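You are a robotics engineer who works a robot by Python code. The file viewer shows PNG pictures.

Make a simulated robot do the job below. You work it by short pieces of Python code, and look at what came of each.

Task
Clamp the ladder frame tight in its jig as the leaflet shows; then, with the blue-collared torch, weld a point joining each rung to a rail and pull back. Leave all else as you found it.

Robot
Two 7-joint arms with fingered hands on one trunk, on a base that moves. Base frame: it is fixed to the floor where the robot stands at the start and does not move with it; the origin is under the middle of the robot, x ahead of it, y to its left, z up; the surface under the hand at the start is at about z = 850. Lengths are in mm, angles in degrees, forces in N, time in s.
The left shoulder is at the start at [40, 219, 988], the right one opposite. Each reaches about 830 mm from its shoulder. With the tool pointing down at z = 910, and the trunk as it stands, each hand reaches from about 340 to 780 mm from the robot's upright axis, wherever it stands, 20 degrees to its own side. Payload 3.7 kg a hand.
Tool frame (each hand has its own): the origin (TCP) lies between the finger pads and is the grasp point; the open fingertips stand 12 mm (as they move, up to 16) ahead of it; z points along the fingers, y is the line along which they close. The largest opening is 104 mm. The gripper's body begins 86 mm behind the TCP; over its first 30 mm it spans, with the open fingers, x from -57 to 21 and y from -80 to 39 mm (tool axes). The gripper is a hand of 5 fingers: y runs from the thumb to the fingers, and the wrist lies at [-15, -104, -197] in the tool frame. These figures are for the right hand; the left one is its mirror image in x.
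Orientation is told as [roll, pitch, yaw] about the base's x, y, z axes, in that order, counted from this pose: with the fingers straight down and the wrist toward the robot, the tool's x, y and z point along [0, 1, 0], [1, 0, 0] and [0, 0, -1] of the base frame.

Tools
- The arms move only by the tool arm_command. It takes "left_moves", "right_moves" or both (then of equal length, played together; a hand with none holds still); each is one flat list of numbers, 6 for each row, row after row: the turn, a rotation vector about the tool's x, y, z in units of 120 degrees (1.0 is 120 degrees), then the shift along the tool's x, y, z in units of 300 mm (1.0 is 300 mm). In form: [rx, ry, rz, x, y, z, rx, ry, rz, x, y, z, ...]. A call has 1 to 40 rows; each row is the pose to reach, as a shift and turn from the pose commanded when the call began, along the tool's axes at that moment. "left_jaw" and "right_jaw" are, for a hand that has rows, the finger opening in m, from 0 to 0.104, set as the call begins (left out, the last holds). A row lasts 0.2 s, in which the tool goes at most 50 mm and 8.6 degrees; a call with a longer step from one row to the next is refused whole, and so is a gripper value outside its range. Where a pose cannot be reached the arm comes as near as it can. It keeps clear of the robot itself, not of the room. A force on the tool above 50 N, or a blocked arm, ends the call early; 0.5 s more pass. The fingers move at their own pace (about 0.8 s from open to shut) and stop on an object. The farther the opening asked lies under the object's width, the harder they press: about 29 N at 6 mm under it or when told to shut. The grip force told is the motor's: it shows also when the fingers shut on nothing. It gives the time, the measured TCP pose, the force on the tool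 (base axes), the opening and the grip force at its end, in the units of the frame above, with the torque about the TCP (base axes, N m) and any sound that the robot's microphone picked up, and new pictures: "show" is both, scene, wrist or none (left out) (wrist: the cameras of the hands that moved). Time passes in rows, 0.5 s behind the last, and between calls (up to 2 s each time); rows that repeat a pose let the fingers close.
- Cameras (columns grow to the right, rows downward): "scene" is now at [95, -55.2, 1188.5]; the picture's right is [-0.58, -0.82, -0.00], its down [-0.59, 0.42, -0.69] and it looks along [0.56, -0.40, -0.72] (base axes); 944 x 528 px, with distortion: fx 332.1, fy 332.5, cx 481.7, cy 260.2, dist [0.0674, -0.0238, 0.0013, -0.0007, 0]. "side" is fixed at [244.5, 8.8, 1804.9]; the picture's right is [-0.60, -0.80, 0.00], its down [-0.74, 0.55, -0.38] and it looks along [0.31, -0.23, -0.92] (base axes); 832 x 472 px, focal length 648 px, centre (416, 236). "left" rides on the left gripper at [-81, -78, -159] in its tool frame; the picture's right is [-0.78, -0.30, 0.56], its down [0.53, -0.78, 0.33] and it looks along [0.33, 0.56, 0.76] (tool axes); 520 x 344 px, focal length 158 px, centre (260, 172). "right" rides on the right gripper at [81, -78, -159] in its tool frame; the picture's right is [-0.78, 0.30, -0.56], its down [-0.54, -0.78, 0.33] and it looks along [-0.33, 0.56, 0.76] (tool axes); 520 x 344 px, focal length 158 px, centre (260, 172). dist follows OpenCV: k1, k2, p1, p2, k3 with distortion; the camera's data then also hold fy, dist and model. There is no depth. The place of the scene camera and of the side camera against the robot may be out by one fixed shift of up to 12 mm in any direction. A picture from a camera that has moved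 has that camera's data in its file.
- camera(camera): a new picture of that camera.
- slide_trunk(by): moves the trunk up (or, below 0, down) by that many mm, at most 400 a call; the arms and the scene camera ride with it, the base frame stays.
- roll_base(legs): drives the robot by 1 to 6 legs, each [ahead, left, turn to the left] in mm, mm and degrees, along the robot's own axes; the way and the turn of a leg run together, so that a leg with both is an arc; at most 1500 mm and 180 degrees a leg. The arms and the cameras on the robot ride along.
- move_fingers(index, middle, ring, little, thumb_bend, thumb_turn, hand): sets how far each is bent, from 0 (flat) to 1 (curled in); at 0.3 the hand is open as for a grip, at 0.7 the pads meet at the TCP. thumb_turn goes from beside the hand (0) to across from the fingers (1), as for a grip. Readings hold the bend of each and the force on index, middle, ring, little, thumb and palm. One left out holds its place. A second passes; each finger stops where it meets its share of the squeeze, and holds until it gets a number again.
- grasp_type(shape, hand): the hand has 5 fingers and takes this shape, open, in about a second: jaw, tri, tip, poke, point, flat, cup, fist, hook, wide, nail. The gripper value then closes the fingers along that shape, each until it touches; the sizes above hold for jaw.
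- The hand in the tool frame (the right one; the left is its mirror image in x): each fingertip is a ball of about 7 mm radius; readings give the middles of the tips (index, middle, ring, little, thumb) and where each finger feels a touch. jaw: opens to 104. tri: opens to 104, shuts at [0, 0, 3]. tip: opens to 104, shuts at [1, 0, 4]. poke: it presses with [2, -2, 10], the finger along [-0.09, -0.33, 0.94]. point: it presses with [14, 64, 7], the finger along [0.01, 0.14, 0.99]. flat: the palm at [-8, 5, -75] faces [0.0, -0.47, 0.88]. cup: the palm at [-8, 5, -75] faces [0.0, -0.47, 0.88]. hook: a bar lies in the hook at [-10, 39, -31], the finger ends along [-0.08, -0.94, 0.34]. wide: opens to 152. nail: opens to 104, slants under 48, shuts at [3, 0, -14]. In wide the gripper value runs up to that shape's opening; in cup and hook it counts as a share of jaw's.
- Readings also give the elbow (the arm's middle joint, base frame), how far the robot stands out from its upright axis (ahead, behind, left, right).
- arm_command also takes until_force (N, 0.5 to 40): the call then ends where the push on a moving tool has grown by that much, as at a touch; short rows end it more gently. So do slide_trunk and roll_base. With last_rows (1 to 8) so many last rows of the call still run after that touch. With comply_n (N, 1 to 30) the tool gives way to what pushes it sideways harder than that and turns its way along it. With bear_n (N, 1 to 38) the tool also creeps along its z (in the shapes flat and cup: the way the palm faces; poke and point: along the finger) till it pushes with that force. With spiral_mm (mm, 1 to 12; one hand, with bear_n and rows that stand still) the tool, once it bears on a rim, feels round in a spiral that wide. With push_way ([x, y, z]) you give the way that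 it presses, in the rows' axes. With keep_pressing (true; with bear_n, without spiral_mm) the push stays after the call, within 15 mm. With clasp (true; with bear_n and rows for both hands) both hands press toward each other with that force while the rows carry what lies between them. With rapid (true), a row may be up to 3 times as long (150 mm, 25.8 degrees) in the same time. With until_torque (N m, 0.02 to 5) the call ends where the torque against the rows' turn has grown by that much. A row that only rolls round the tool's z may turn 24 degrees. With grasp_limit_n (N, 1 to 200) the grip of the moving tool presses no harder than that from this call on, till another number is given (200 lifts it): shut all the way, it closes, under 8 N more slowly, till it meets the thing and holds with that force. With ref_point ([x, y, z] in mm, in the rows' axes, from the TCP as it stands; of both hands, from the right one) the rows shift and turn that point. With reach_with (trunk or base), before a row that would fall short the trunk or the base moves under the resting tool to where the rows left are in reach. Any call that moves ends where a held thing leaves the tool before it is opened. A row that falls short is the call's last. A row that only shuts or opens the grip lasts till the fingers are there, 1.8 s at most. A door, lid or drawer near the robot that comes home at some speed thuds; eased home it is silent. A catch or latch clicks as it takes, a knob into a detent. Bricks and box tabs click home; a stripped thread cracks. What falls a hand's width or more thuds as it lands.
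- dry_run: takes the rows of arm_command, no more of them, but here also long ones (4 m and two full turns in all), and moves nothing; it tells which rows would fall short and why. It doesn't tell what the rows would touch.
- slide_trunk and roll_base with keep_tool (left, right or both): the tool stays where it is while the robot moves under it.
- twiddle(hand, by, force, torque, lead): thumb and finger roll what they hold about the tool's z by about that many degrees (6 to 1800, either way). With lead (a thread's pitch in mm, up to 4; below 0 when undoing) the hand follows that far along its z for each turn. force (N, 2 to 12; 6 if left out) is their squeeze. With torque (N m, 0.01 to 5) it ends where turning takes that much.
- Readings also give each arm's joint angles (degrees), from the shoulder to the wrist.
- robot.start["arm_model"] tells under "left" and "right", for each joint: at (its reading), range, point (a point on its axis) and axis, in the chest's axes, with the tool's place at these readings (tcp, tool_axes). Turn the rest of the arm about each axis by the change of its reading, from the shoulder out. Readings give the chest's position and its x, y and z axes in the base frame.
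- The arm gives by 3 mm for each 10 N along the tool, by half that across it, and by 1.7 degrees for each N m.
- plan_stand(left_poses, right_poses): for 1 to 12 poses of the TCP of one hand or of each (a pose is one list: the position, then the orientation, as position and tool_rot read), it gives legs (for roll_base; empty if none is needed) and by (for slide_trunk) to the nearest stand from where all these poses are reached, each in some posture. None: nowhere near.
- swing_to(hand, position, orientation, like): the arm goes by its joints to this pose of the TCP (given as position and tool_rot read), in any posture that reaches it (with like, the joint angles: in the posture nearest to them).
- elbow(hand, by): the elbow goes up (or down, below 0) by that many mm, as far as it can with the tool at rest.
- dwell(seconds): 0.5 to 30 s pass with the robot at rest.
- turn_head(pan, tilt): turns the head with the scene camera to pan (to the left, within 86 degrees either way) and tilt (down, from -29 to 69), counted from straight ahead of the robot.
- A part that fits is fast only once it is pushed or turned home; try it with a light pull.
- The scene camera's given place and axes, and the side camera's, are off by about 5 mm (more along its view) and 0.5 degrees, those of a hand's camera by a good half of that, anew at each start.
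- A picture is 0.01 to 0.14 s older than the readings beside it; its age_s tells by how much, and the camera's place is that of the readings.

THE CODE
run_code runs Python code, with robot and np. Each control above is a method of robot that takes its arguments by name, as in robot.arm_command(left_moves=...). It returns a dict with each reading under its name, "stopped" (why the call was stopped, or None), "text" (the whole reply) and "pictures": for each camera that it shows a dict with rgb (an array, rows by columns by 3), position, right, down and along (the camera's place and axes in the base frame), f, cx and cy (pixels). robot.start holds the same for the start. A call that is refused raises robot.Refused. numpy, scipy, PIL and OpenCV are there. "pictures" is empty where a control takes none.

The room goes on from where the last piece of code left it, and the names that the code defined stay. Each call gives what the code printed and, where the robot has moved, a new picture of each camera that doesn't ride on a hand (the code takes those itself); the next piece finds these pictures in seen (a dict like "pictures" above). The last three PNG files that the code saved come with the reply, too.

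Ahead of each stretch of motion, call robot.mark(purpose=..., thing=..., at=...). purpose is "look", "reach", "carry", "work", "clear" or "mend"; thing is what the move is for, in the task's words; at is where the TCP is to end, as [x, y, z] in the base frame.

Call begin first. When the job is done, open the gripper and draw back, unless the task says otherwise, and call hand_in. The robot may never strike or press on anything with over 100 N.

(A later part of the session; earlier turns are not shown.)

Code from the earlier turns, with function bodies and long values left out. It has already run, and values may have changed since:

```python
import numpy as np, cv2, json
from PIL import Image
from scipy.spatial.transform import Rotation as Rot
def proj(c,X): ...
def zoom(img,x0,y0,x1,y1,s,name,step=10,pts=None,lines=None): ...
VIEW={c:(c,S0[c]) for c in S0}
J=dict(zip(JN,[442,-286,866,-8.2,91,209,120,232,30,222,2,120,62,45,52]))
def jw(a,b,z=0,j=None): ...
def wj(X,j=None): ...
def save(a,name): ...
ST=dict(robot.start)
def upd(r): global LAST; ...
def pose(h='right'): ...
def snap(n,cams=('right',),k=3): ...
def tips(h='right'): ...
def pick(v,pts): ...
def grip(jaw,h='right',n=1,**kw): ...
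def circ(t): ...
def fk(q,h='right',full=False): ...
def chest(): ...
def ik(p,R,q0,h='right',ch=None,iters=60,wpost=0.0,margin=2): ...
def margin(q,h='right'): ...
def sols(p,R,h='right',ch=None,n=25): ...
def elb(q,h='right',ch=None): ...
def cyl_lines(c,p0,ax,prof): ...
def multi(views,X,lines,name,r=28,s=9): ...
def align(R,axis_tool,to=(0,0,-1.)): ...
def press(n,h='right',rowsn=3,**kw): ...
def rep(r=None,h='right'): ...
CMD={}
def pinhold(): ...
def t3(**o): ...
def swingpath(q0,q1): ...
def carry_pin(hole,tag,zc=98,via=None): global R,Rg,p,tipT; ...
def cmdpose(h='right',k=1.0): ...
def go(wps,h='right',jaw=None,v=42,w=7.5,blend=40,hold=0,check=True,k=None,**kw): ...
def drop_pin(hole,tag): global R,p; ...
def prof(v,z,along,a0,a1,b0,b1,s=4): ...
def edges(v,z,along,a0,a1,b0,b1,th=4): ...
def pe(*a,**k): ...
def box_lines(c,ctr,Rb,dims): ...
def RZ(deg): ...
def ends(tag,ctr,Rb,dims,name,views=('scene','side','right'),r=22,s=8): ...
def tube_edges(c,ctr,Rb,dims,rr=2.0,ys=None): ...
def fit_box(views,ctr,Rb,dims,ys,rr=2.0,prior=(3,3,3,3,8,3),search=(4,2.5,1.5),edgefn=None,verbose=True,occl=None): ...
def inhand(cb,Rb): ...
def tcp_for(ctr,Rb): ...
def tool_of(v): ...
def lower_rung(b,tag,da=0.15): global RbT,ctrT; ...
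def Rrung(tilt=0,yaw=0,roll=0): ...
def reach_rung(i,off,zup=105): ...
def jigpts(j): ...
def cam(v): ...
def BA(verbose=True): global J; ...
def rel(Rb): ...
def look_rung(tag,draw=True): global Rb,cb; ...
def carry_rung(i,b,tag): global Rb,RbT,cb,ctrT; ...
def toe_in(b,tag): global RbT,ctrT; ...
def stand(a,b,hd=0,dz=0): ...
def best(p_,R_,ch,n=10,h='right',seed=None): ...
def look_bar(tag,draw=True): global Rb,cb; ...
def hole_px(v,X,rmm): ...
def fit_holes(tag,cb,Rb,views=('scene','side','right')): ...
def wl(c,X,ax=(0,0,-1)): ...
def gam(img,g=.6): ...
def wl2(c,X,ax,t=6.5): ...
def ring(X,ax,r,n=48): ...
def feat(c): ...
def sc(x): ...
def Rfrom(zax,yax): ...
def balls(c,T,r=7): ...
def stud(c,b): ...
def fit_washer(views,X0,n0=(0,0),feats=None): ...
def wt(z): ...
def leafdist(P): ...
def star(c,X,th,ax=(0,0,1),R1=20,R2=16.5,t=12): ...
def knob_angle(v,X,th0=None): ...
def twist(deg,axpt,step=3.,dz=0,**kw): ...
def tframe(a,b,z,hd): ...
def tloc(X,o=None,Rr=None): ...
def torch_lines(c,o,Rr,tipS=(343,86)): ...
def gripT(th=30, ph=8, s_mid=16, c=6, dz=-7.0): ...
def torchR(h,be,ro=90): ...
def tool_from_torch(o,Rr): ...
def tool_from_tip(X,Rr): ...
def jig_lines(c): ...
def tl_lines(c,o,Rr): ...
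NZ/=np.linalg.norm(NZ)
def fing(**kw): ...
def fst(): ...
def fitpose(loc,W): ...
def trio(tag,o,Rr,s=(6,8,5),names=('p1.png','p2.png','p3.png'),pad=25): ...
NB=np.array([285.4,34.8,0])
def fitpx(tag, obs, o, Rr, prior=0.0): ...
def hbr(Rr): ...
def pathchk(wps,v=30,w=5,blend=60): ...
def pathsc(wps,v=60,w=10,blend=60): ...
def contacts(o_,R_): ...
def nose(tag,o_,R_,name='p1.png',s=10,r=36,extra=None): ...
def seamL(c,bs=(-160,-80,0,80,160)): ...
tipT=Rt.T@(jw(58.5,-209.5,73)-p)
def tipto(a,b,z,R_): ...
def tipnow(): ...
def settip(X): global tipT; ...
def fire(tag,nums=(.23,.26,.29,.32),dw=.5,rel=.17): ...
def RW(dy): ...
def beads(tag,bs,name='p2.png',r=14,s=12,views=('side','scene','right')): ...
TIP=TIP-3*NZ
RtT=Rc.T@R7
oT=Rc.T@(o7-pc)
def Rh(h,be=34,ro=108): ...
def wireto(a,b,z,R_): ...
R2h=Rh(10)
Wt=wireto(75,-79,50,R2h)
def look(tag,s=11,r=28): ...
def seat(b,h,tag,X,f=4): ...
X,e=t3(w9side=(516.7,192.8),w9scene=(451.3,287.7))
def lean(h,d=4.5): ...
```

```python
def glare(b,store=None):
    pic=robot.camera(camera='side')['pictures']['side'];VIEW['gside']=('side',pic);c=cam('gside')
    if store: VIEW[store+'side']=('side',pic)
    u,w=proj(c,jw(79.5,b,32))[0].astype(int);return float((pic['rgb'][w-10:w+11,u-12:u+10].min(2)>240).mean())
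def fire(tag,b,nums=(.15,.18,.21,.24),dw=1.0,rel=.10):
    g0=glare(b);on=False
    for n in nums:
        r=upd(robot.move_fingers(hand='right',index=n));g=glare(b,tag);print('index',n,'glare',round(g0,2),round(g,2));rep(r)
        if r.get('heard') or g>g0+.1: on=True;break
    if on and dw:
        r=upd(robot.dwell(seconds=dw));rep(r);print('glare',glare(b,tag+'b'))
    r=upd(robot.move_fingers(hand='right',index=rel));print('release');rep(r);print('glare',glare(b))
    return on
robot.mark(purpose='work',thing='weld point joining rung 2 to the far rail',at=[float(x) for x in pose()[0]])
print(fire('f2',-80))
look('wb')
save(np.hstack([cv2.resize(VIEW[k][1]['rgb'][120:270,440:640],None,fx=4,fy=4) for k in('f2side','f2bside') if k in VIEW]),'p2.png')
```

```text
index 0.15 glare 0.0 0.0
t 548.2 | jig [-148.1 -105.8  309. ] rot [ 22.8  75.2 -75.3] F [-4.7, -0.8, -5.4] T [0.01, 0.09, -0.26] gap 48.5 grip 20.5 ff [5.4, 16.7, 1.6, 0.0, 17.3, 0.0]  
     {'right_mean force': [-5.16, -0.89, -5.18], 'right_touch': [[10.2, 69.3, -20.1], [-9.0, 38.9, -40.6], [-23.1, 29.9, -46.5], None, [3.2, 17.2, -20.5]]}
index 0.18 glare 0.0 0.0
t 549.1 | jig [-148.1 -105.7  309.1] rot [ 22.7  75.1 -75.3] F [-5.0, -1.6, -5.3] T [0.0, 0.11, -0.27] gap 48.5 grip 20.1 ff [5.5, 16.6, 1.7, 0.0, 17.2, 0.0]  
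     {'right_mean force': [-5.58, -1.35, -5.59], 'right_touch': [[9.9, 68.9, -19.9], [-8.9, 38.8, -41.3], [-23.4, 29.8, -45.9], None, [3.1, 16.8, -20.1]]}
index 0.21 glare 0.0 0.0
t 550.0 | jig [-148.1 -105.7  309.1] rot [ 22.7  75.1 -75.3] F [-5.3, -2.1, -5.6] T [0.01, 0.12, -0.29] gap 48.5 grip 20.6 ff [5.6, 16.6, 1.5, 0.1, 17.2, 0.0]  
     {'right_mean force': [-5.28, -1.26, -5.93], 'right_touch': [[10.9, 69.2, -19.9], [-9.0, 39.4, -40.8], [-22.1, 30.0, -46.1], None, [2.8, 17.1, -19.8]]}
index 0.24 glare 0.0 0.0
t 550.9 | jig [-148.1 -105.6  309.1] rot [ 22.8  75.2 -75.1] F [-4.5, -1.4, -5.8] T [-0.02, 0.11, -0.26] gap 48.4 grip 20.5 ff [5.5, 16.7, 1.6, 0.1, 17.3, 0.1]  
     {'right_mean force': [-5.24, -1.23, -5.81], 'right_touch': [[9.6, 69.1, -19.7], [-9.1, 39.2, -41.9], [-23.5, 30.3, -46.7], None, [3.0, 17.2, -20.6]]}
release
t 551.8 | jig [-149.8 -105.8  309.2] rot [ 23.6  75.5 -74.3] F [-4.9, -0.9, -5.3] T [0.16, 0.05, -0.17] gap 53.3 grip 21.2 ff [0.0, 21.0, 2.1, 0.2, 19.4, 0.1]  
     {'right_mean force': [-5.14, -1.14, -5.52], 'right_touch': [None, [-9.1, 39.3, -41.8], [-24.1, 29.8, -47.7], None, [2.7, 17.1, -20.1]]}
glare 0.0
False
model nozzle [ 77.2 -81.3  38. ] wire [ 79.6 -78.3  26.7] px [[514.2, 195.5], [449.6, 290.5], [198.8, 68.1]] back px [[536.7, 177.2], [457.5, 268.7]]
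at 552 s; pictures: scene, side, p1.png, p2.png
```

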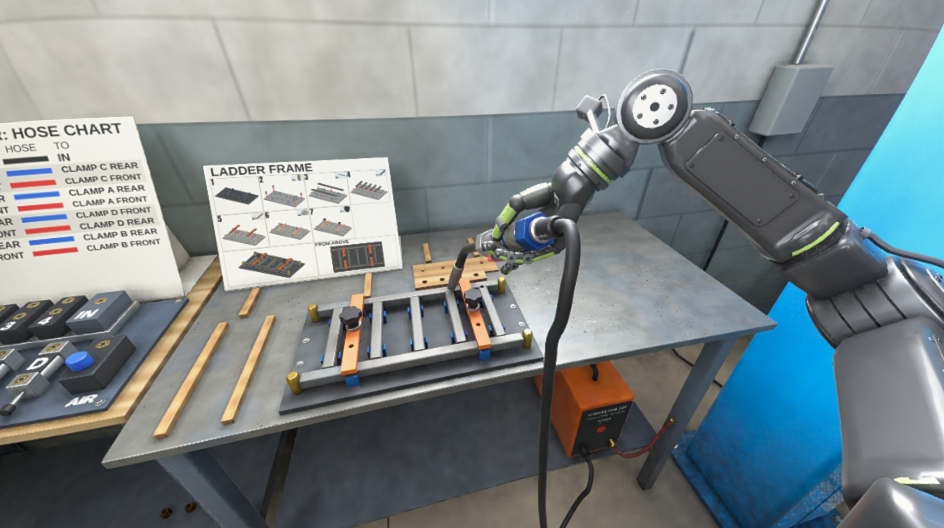

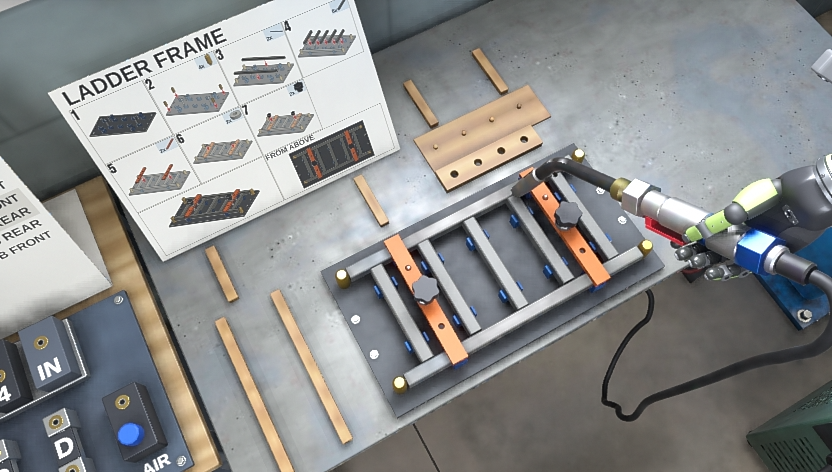

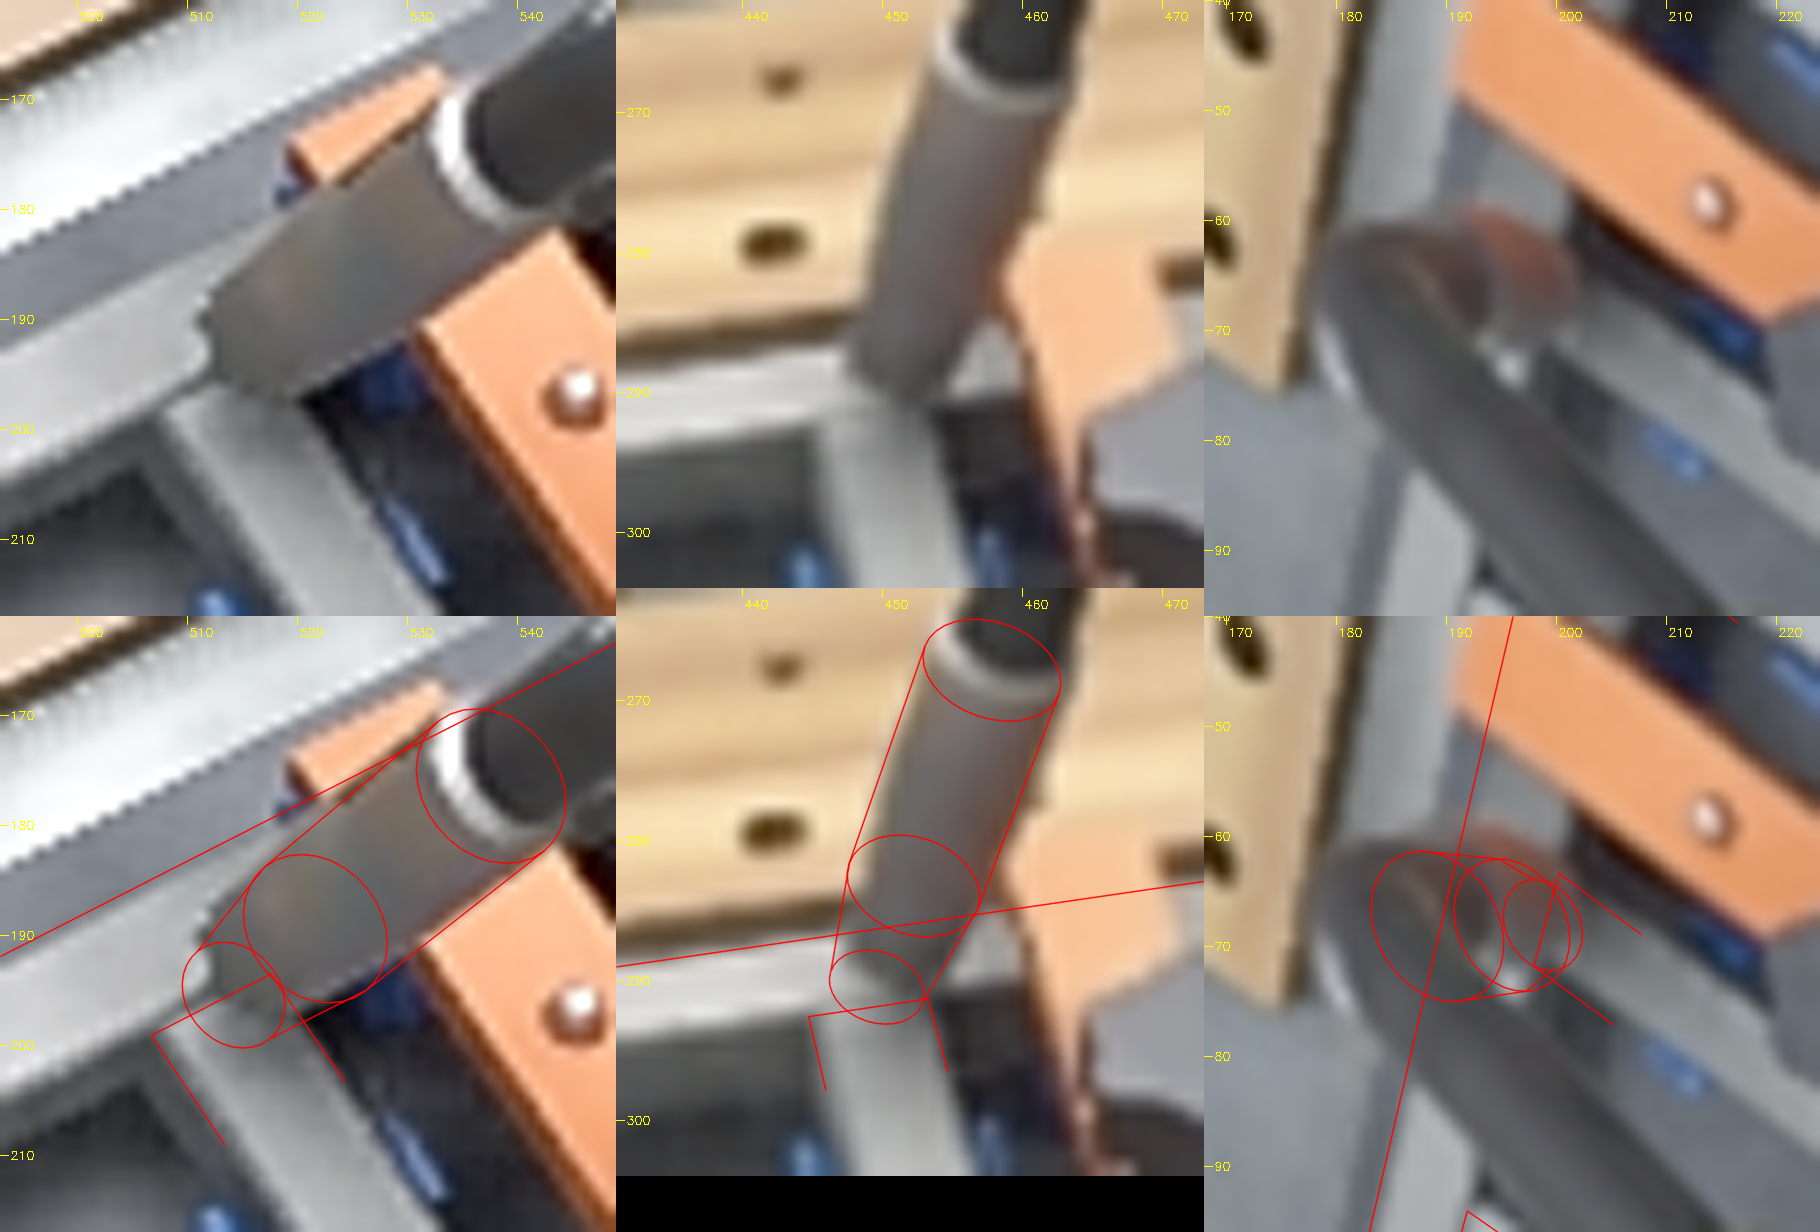

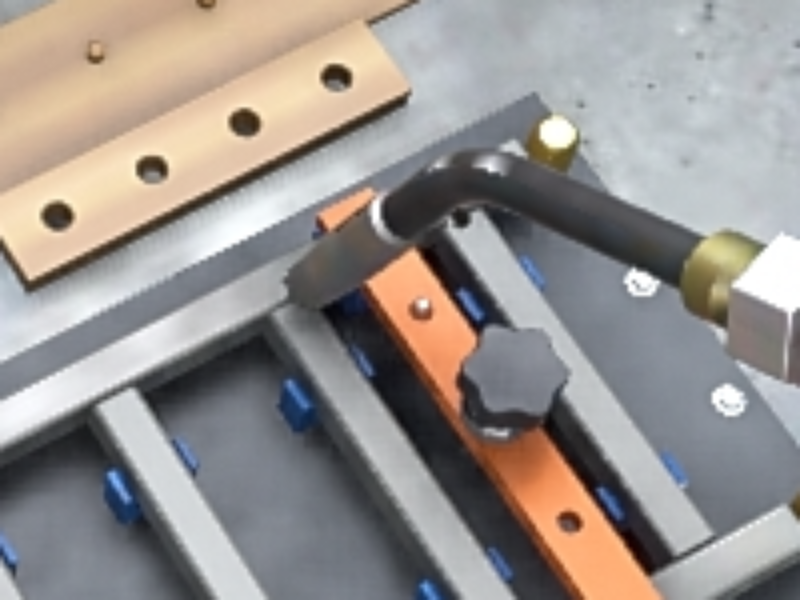

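```python
p,Rt=pose();o=p+Rt@oT;Rr=Rt@RtT
T=[zoom(cam(k)['rgb'],615,185,775,295,11,None) for k in('wbside','f2side')]
Image.fromarray(np.vstack([t[150:1000] for t in T])).save('p1.png')
trio('wb',o,Rr,s=(5,9,5),names=('p0.png','p2.png','p3.png'))
import os;os.remove('p0.png')
contacts(o,Rr)
```

```text
index 0.0 touch None ball [ 50.1  45.2 -13.6] r 47.2 ang -17.0
middle 21.0 touch [  0.1  18.  -13.1] ball [ 5.  18.8 36.5] r 41.1 ang 63.0
ring 2.1 touch [-18.5  20.  -12.3] ball [-13.9  20.3  35.8] r 41.2 ang 60.0
little 0.2 touch None ball [-28.5  30.3  30.1] r 42.7 ang 45.0
thumb 19.4 touch [ 4.6  1.7 15.4] ball [ 8.6  3.5 18.6] r 18.9 ang 79.0
at 552 s; pictures: p1.png, p2.png, p3.png
```

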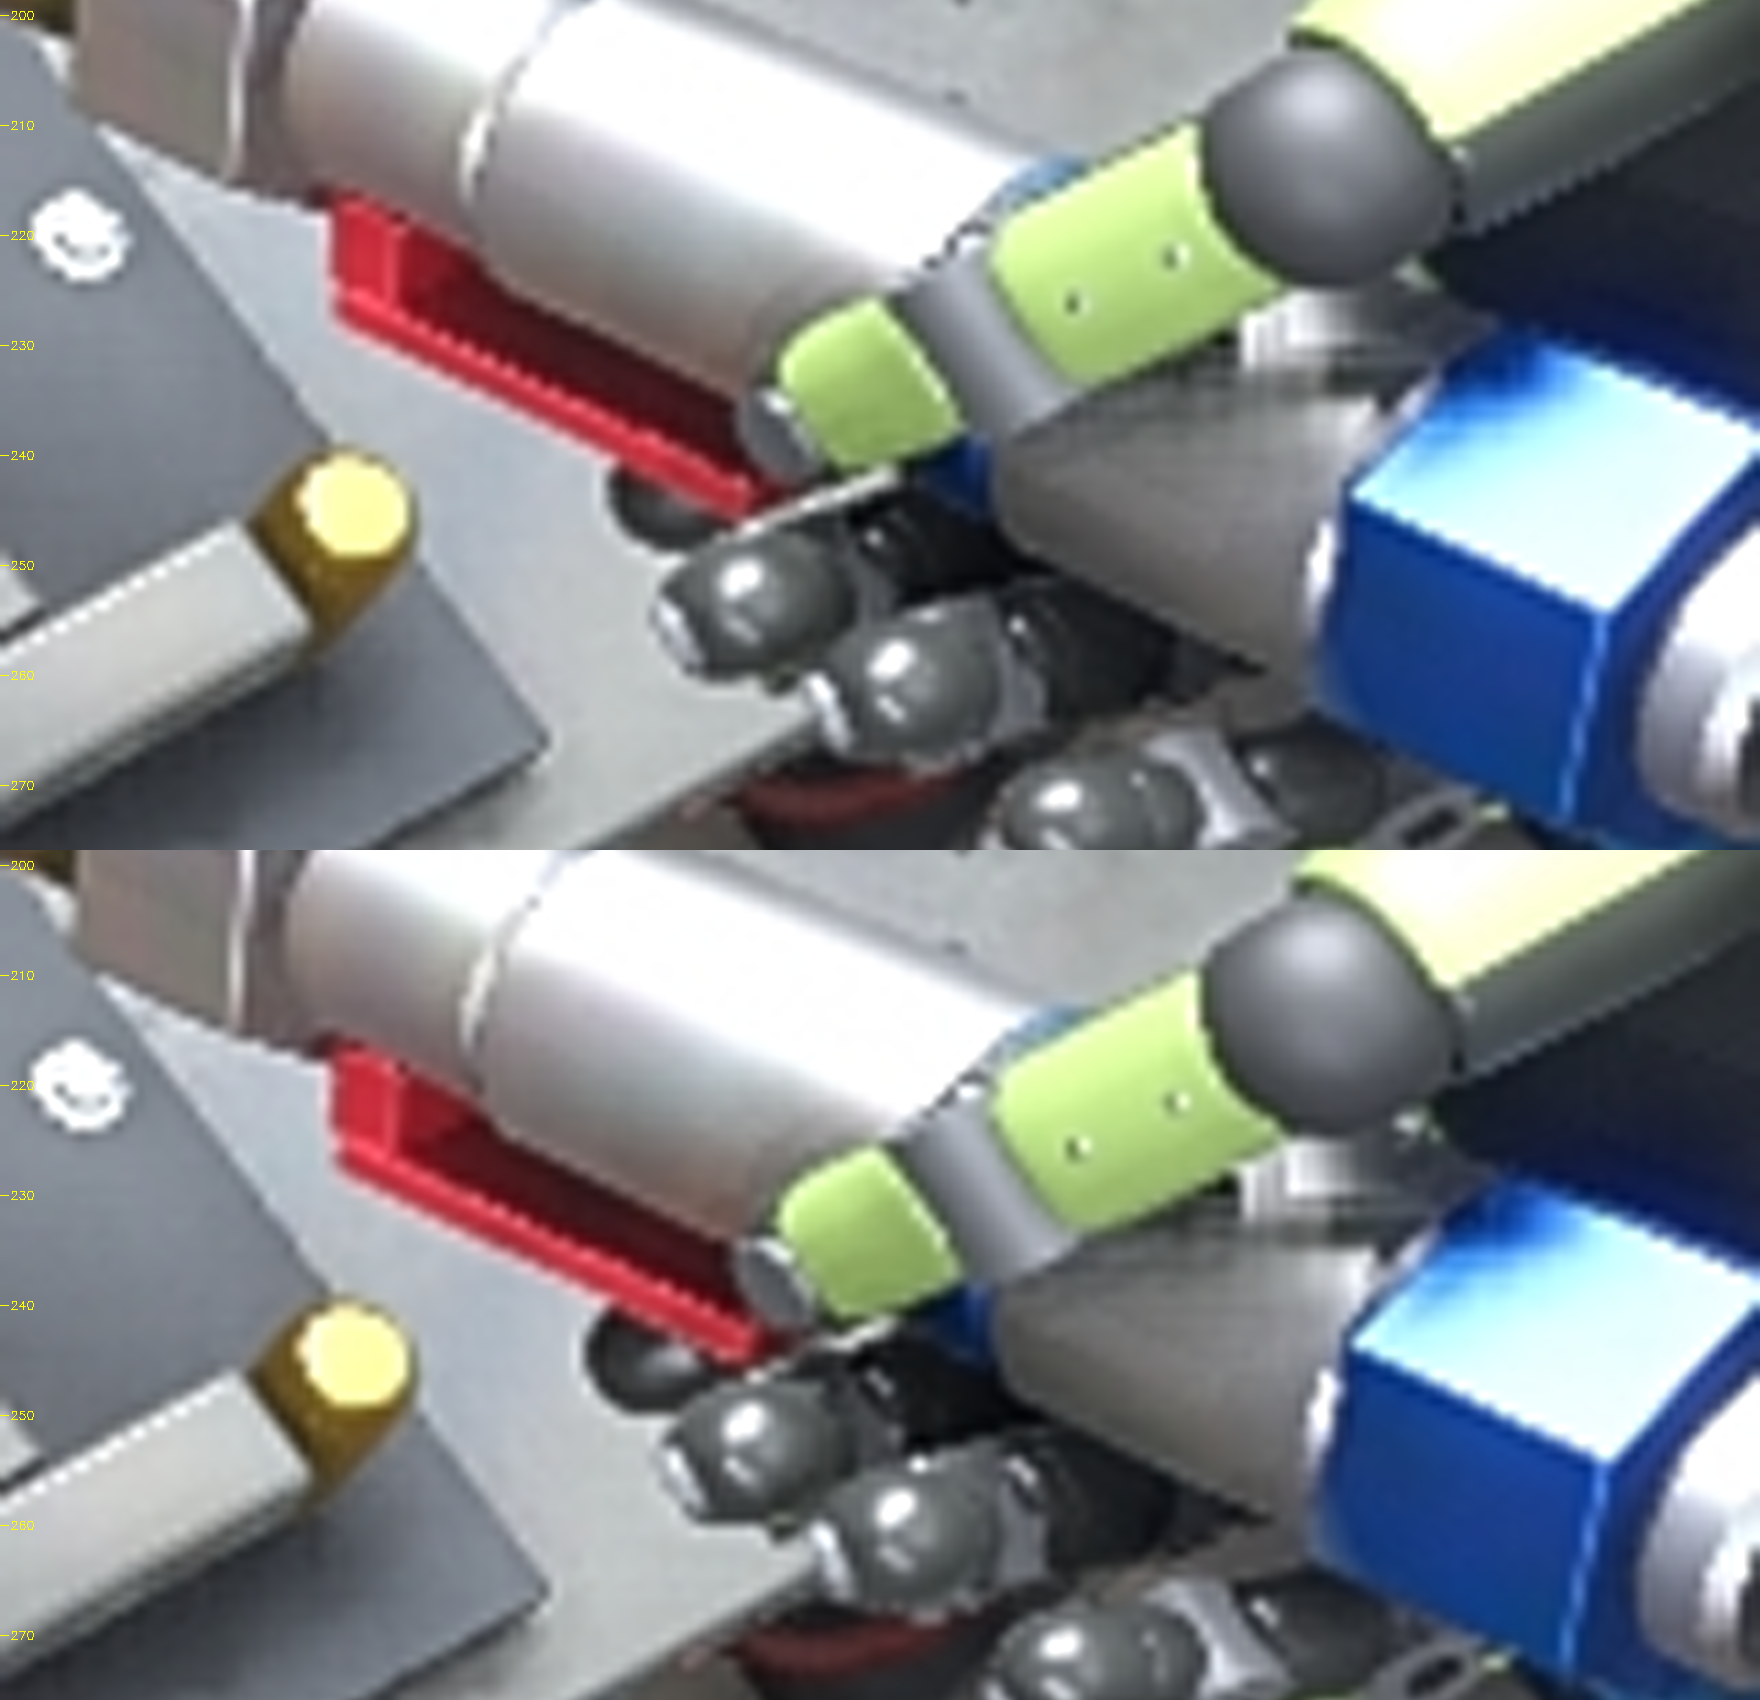

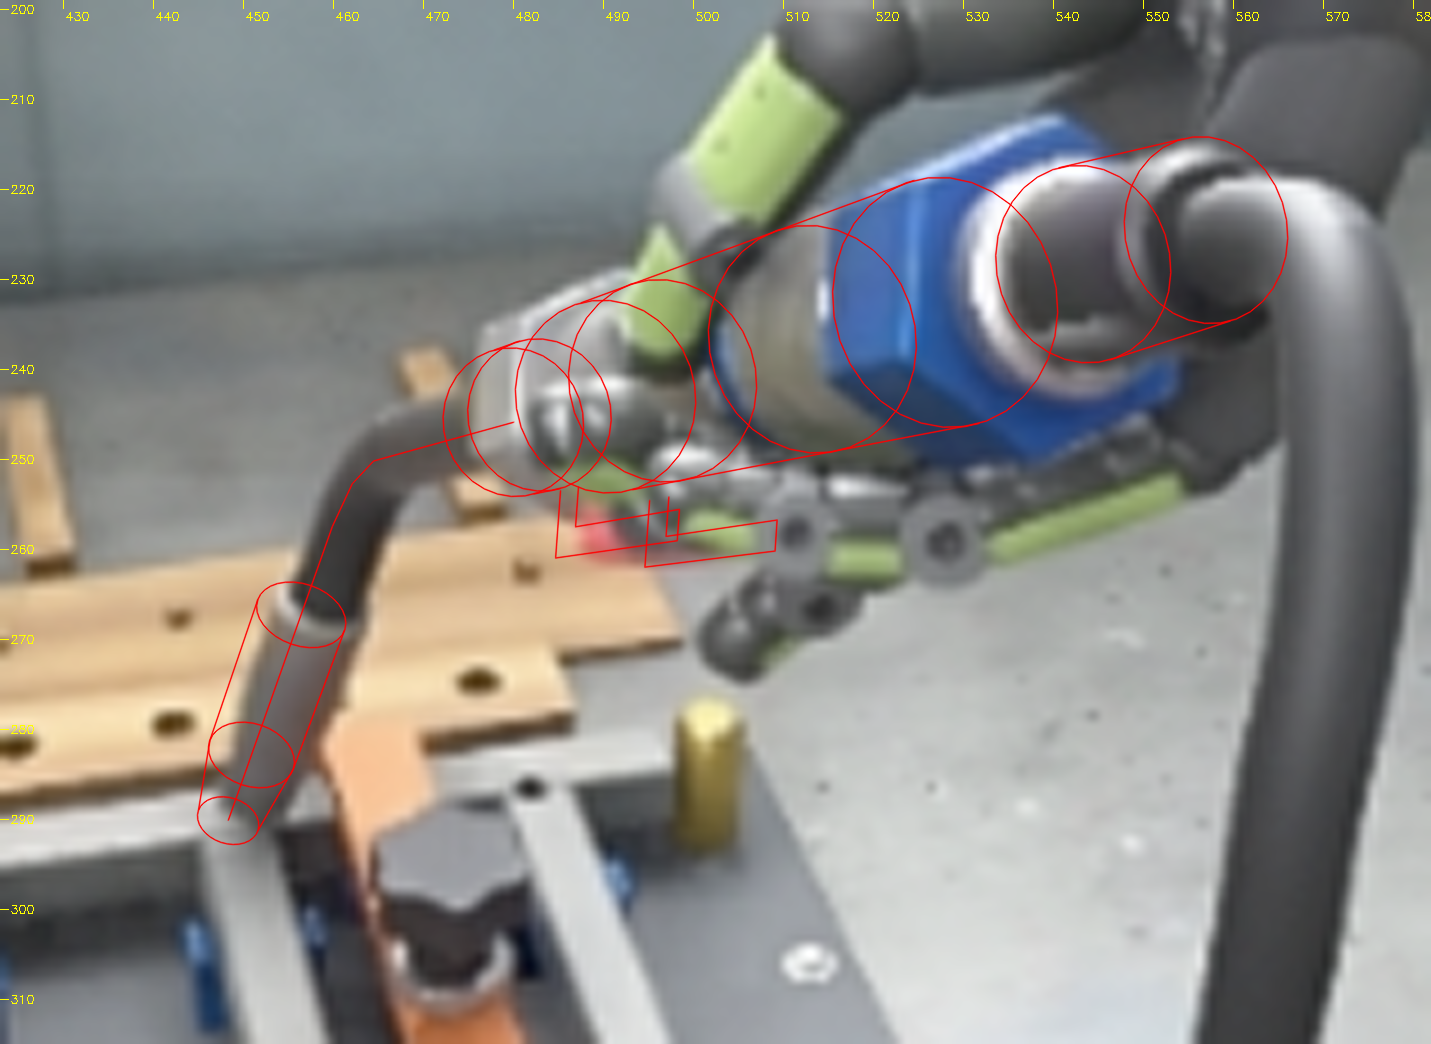

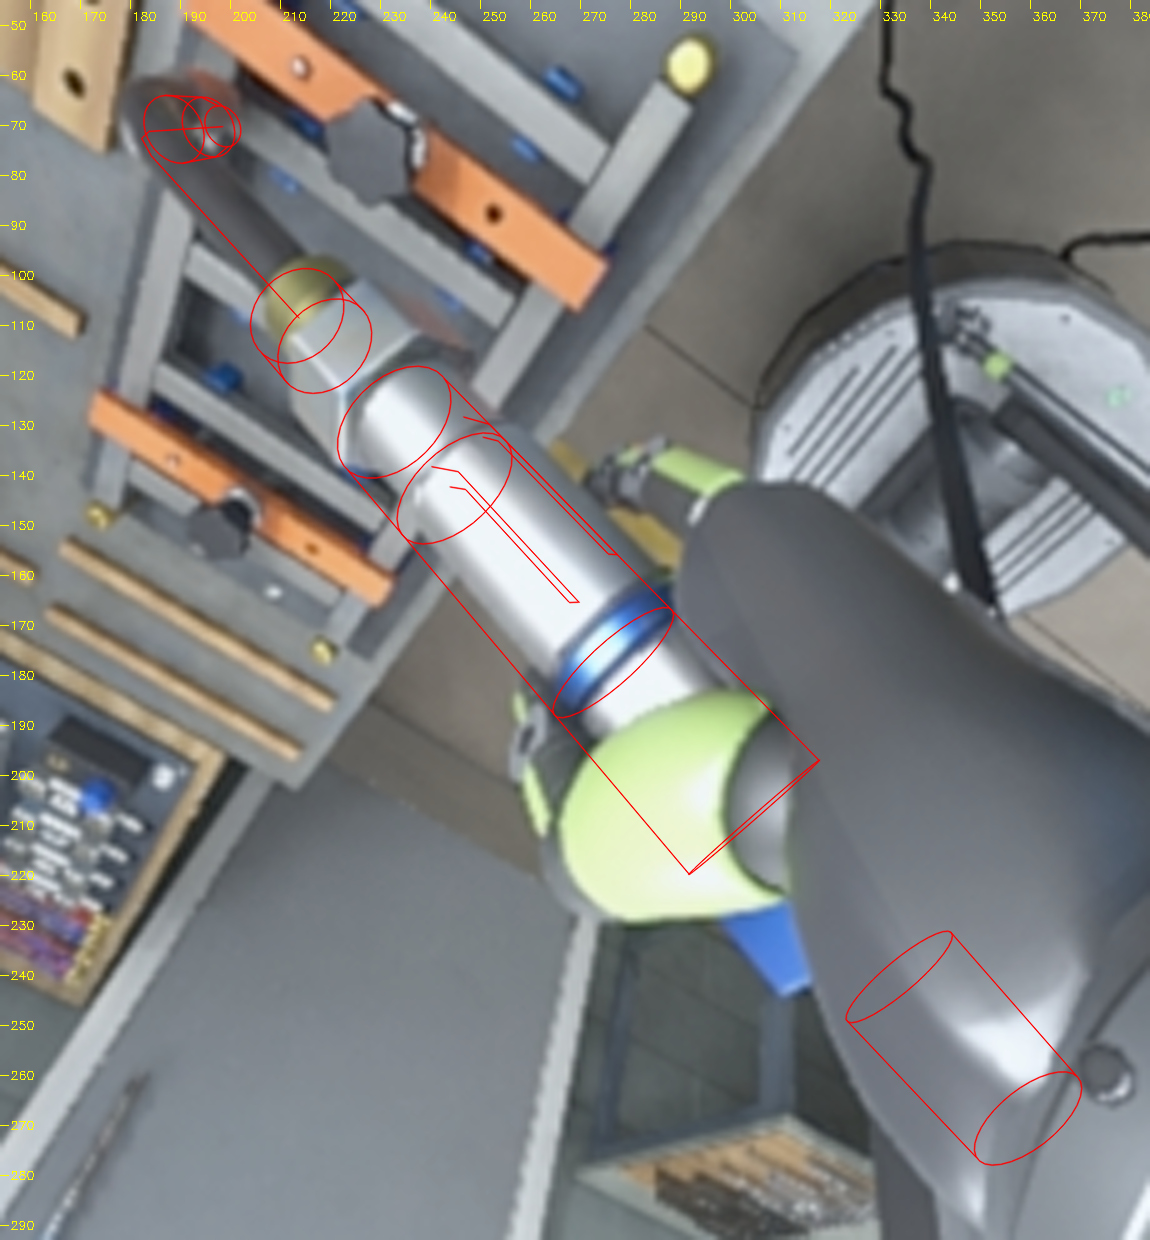

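```python
def about(W,c,axis,deg):
    Q=Rot.from_rotvec(np.array(axis)/np.linalg.norm(axis)*np.radians(deg)).as_matrix();return (c+Q@(W[0]-c),Q@W[1])
def pinch(W): return W[0]+W[1]@(oT+RtT@np.array([2,5,0.]))
def rock(W,deg): return about(W,pinch(W),W[1]@RtT[:,2],-deg)
Xw=jw(79.5,-81.5,32);W0=CMD['right'];st=pinch(W0)-Xw;ax=np.cross(st,[0,0,1.])
W1=about(W0,Xw,ax,8);d=pinch(W1)-Xw;print(wj(W1[0]),np.degrees(np.arctan2(d[2],np.hypot(*d[:2]))),hbr(W1[1]@RtT))
q=np.array(ST['right_joint angles'],float);print(q)
for W in(W1,rock(W1,6),rock(W1,10)):
    q,e=ik(*W,q);print(q.round(0),round(margin(q)),e,hbr(W[1]@RtT))
for b,h in((0,16),(0,20),(80,22),(80,26),(160,26),(160,30)):
    W=wireto(79,b,32,Rh(h,42));q2,e=ik(*W,q);print(b,h,wj(W[0]).round(),q2.round(0),round(margin(q2)))
```

```text
[-107.59  -95.02  334.34] 55.229089866761704 [  9.5  42.  107.4]
[ 84.3  62.1 -52.7 101.8 111.7 -85.8 147.6]
[ 92.  50. -55.  83. 112. -97. 147.] 18 0.0026148430951856024 [  9.5  42.  107.4]
[ 90.  53. -55.  89. 108. -92. 148.] 23 0.0028586622615990828 [  7.3  36.3 106. ]
[ 90.  55. -54.  93. 106. -89. 148.] 24 0.0013819509026311697 [  6.   32.4 105.2]
0 16 [-104.  -39.  340.] [ 93.  42. -57.  78. 111. -97. 145.] 18
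0 20 [-101.  -51.  340.] [  94.   41.  -57.   73.  112. -100.  139.] 15
80 22 [-99.  22. 340.] [ 95.  32. -58.  70. 110. -97. 141.] 18
80 26 [-95.  10. 340.] [  95.   31.  -58.   65.  111. -100.  135.] 15
160 26 [-95.  90. 340.] [ 97.  21. -60.  60. 108. -96. 138.] 19
160 30 [-89.  78. 340.] [  97.   20.  -60.   55.  109. -100.  131.] 15
at 552 s; pictures: none, as the robot has not moved
```

```python
def fire(tag,b,steps=(5.5,3.5),dw=.8,rel=.10,idx=.3):
    g0=glare(b);on=False
    r=upd(robot.move_fingers(hand='right',index=idx));g=glare(b,tag);print('index','glare',round(g0,2),round(g,2));rep(r)
    on=bool(r.get('heard')) or g>g0+.1
    for dg in steps:
        if on: break
        r=go([rock(CMD['right'],dg)],v=10,w=2.2,k=0,check=False);g=glare(b,tag);print('rock',dg,'glare',round(g,2))
        on=bool(r.get('heard')) or g>g0+.1
        if ST['right_force'][2]<-9: print('wire no longer bears');break
    if on and dw and g>g0+.1:
        r=upd(robot.dwell(seconds=dw));rep(r);print('glare',glare(b,tag+'b'))
    r=upd(robot.move_fingers(hand='right',index=rel));print('release');rep(r);print('glare',glare(b))
    return on
W1=about(W0,Xw,ax,7)
robot.mark(purpose='work',thing='weld point joining rung 2 to the far rail',at=[float(x) for x in W1[0]])
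r=go([about(W0,Xw,ax,3.5),W1],v=12,w=2,blend=10,k=0,hold=1)
snap('wc',('scene','side'))
Fc=np.array(ST['right_force'])+[0,0,11.1];print(Fc)
if 4<np.linalg.norm(Fc)<14:
    print(fire('f2',-80))
look('wd')
save(np.hstack([cv2.resize(VIEW[k][1]['rgb'][120:270,440:640],None,fx=4,fy=4) for k in('f2side','f2bside') if k in VIEW]),'p2.png')
```

```text
t 553.4 | jig [-115.2  -95.2  333.4] rot [ -1.9  73.9 -99. ] F [-4.1, -1.1, -5.7] T [0.15, -0.03, -0.07] gap 52.9 grip 20.6 ff [0.0, 20.6, 1.8, 0.1, 19.3, 0.4]  
     {'right_touch': [None, [-8.5, 38.6, -42.0], [-24.3, 30.8, -48.1], None, [2.5, 16.9, -21.4]]}
[-4.1 -1.1  5.4]
index glare 0.0 0.0
t 554.5 | jig [-113.5  -96.1  332.8] rot [ -1.9  73.6 -99.4] F [-3.9, -2.0, -5.9] T [-0.09, 0.08, -0.26] gap 51.5 grip 23.6 ff [8.4, 17.1, 1.4, 0.0, 19.9, 0.5]  
     {'right_mean force': [-4.3, -0.77, -5.45], 'right_touch': [[9.1, 69.2, -19.5], [-8.6, 38.6, -41.8], [-22.8, 29.9, -46.3], None, [2.4, 17.1, -21.0]]}
t 555.9 | jig [-113.9  -96.2  333.3] rot [ 14.   73.3 -85.5] F [-4.6, -1.1, -5.6] T [-0.14, 0.36, -0.34] gap 50.9 grip 25.1 ff [9.7, 18.0, 0.0, 0.0, 21.2, 0.8]  
     {'right_touch': [[5.9, 70.0, -20.4], [-9.4, 39.1, -41.7], None, None, [2.8, 16.6, -20.3]]}
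rock 5.5 glare 0.0
t 557.2 | jig [-116.9  -97.4  332.5] rot [ 24.3  72.2 -76.2] F [-7.0, -2.0, -3.7] T [-0.17, 0.58, -0.38] gap 50.9 grip 24.8 ff [10.8, 17.4, 0.0, 0.0, 21.2, 1.3]  
     {'right_touch': [[4.1, 69.9, -18.6], [-8.7, 39.3, -40.2], None, None, [1.5, 16.9, -20.6]]}
rock 3.5 glare 0.68
t 558.0 | jig [-116.9  -97.4  332.5] rot [ 24.2  72.2 -76.2] F [-5.8, -1.1, -5.0] T [-0.16, 0.55, -0.37] gap 50.9 grip 25.4 ff [10.9, 17.4, 0.0, 0.0, 21.1, 1.4]  
     {'right_mean force': [-6.33, -2.01, -4.84], 'right_touch': [[5.4, 70.0, -18.5], [-8.4, 39.0, -39.8], None, None, [3.0, 17.0, -20.6]]}
glare 0.6731601731601732
release
t 559.2 | jig [-115.1  -96.7  333.3] rot [ 25.8  72.6 -74.4] F [-5.8, -0.8, -4.0] T [0.07, 0.36, -0.19] gap 51.0 grip 21.9 ff [3.5, 19.9, 0.1, 0.0, 19.0, 2.0]  
     {'right_mean force': [-5.67, -0.86, -4.84], 'right_touch': [[6.5, 74.1, -19.4], [-7.3, 38.6, -41.8], None, None, [3.3, 17.0, -21.2]]}
glare 0.0
True
model nozzle [119.7 -90.3  71.1] wire [122.6 -87.8  59.8] px [[507.3, 161.4], [450.1, 267.9], [196.4, 68.1]] back px [[529.0, 142.9], [456.7, 246.2]]
at 559 s; pictures: scene, side, p1.png, p2.png
```

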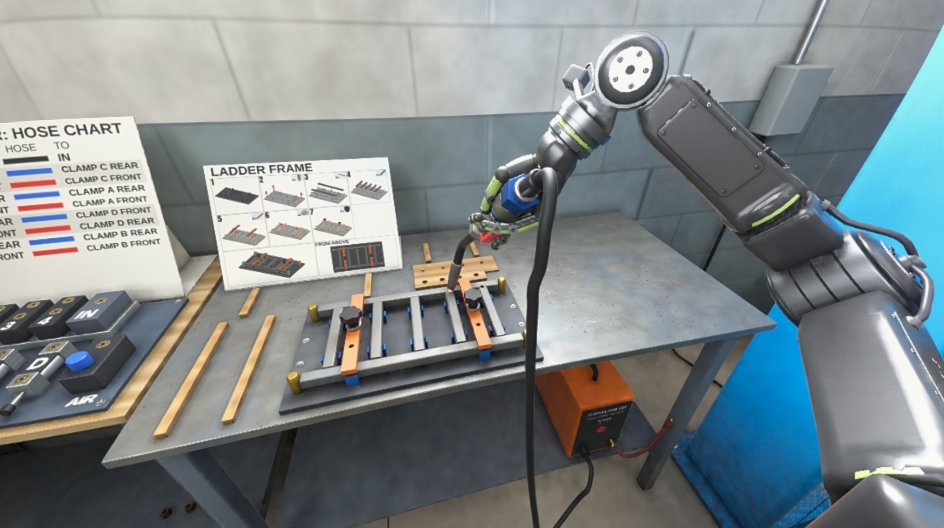

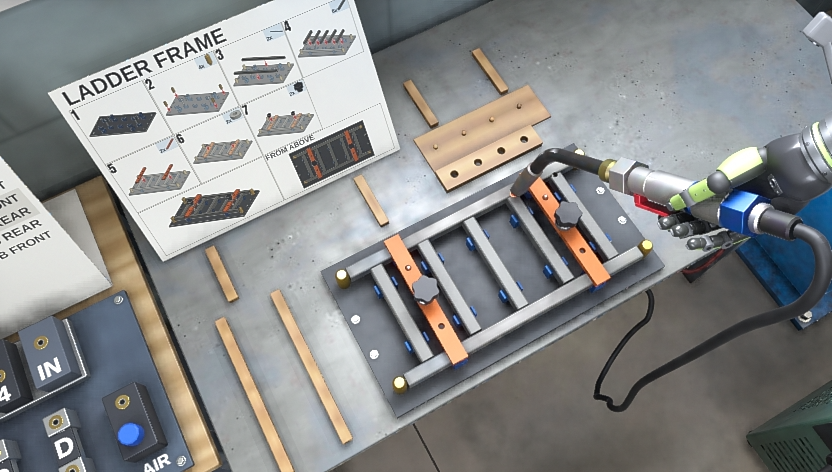

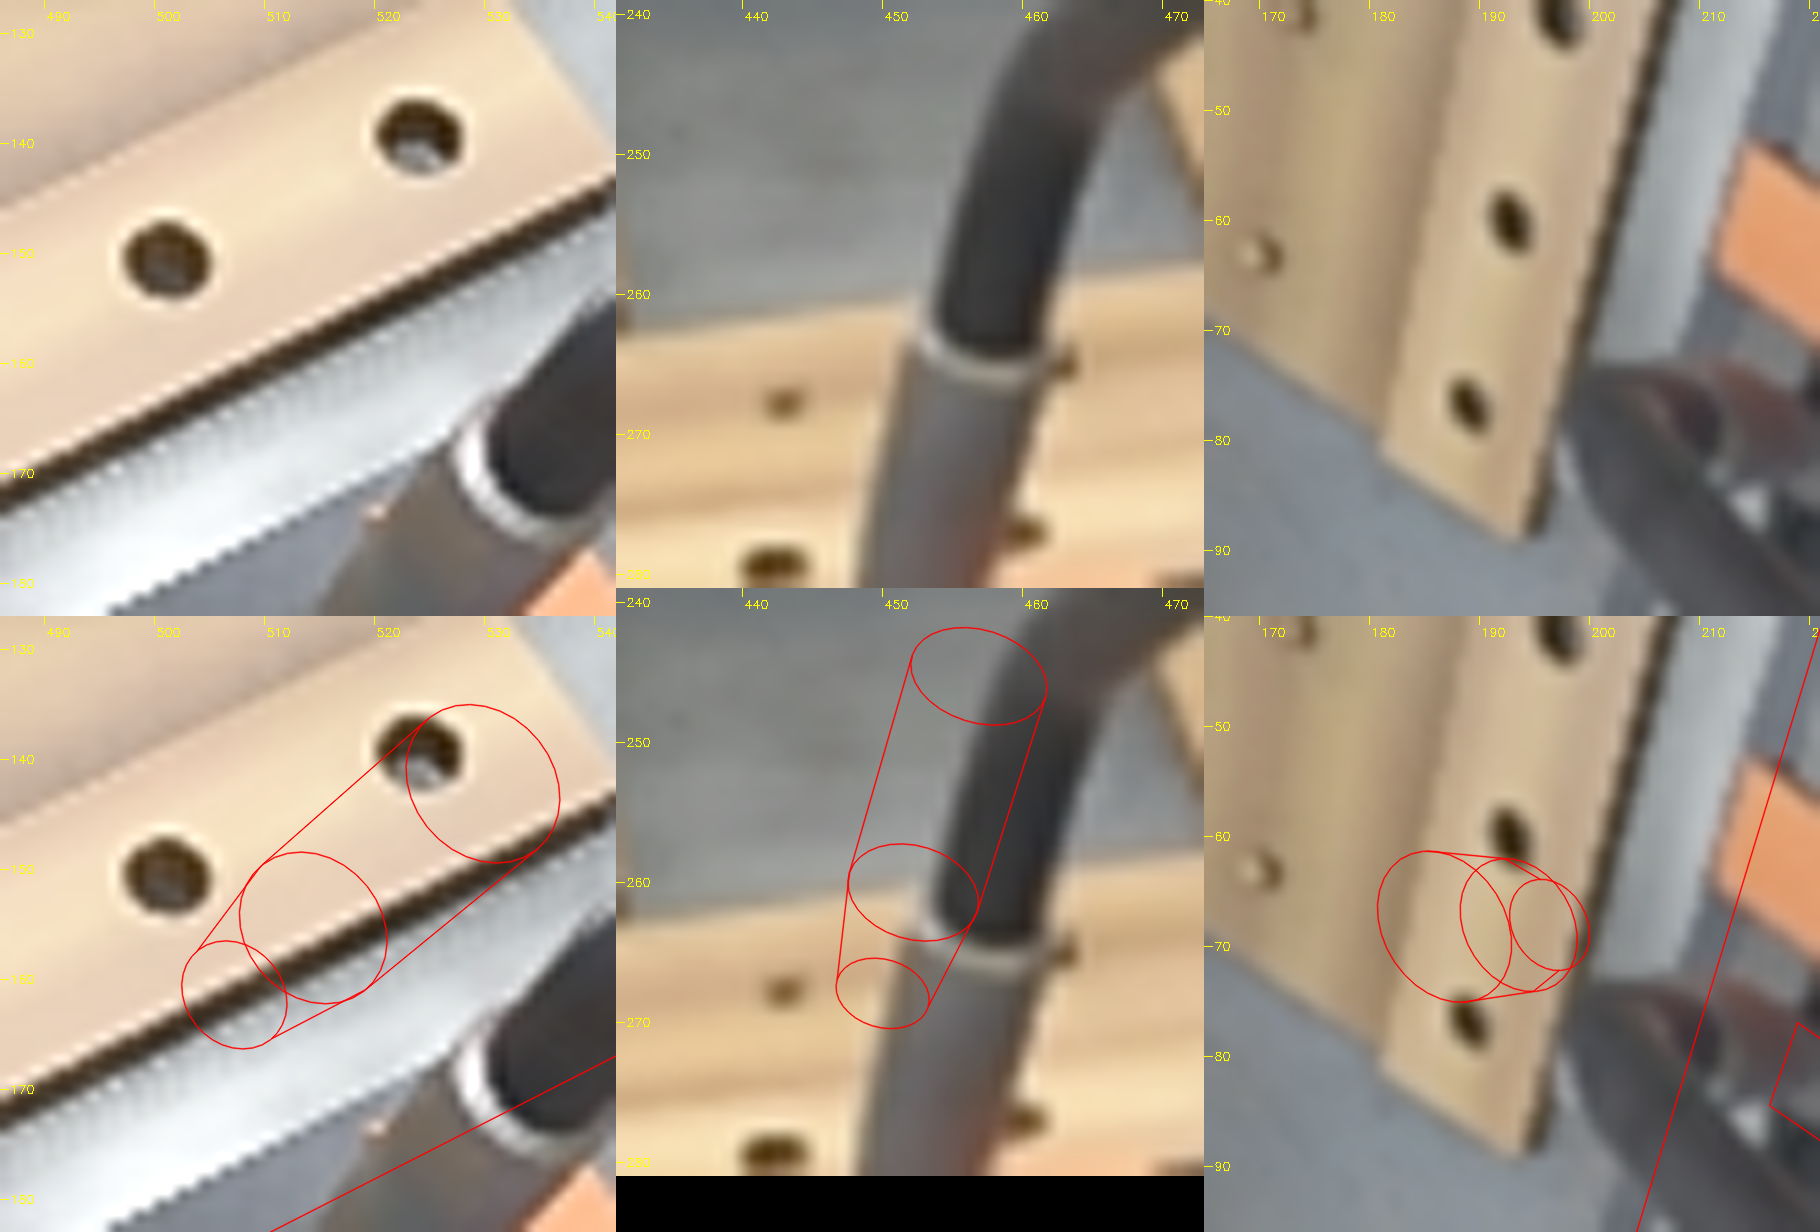

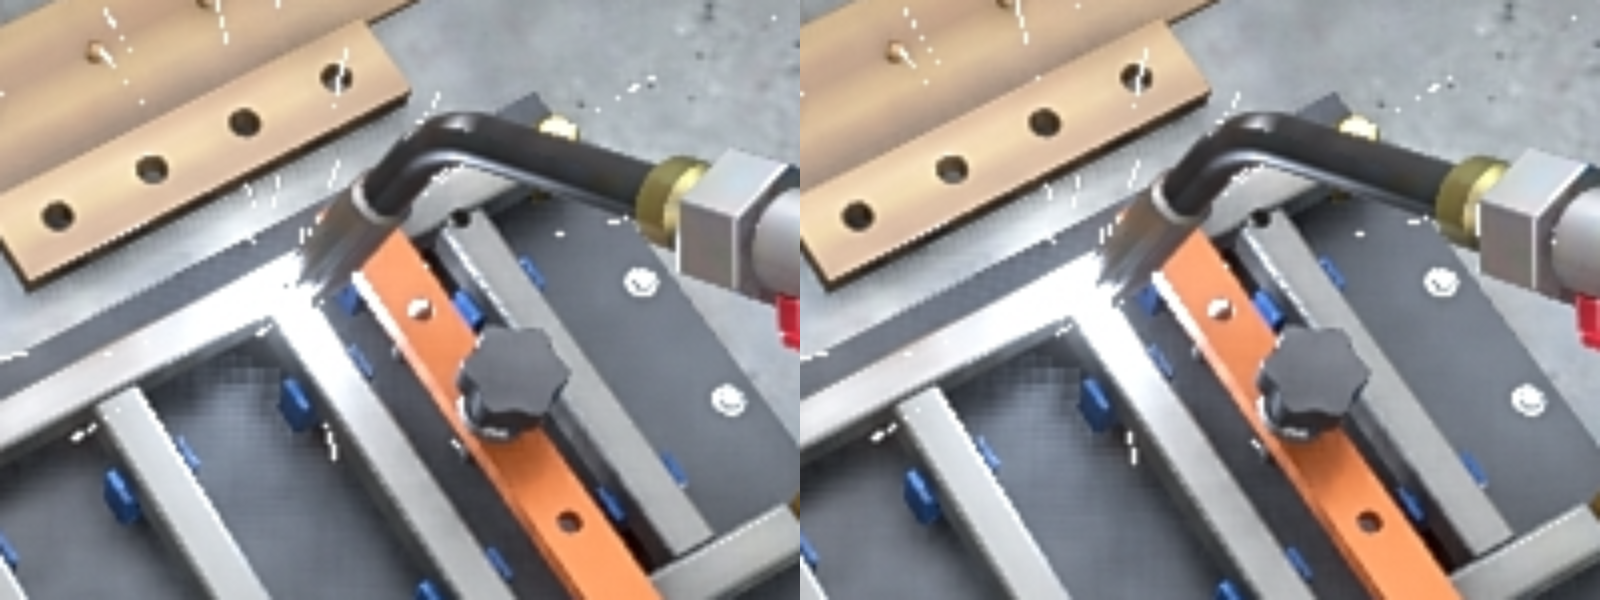

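```python
def nextrung(b,h,tag,Wseat,via=None,z=58):
    R_=Rh(h,41,107.5);up=(Wseat[0]+np.array([-6,0,26.]),Wseat[1])
    robot.mark(purpose='clear',thing='torch, pull back from the weld',at=[float(x) for x in up[0]])
    Wt=wireto(74,b,z,R_)
    r=go([Wseat,up],v=9,w=3,blend=4,k=0,check=False);fst()
    if np.linalg.norm(np.array(ST['right_force'])+[0,0,11])>3.5 or ST['right_finger forces'][0]>2.5: print('CHECK');return
    robot.mark(purpose='reach',thing='seam of the next rung and the far rail, with the torch wire',at=[float(x) for x in Wt[0]])
    r=go((via or [])+[Wt],v=18,w=2.5,blend=25,k=0,hold=2);fst()
nextrung(0,16,'we',W1)
look('we')
beads('we',[-160,-80],s=20,views=('side','scene'))
```

```text
t 561.9 | jig [-118.5  -97.6  358.2] rot [ -2.2  73.9 -99. ] F [0.5, -1.4, -10.4] T [0.34, -0.21, 0.02] gap 47.6 grip 23.6 ff [7.2, 16.0, 2.2, 1.1, 20.0, 1.0]  
     {'right_touch': [[11.0, 64.2, -24.9], [-7.6, 37.8, -43.9], [-23.6, 28.6, -48.5], [-47.3, 17.1, -46.6], [2.8, 17.3, -20.6]], 'heard': 'click'}
   bend [0.14, 0.62, 0.7, 0.7, 0.79, 1.0] tips [[9.1, 79.8, -9.2], [-10.4, 19.2, 3.0], [-25.3, 9.3, -3.9], [-42.2, 10.5, -11.5], [4.0, 18.4, -15.8]]
   touch [[11.0, 64.2, -24.9], [-7.6, 37.8, -43.9], [-23.6, 28.6, -48.5], [-47.3, 17.1, -46.6], [2.8, 17.3, -20.6]]
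   SOUND ['heard: click']
CHECK
model nozzle [ 71.9 -82.   64.2] wire [ 73.  -79.3  52.6] px [[518.8, 190.3], [450.0, 282.6], [199.7, 69.0]] back px [[538.0, 166.7], [456.4, 257.1]]
at 562 s; pictures: scene, side, p1.png, p2.png
```

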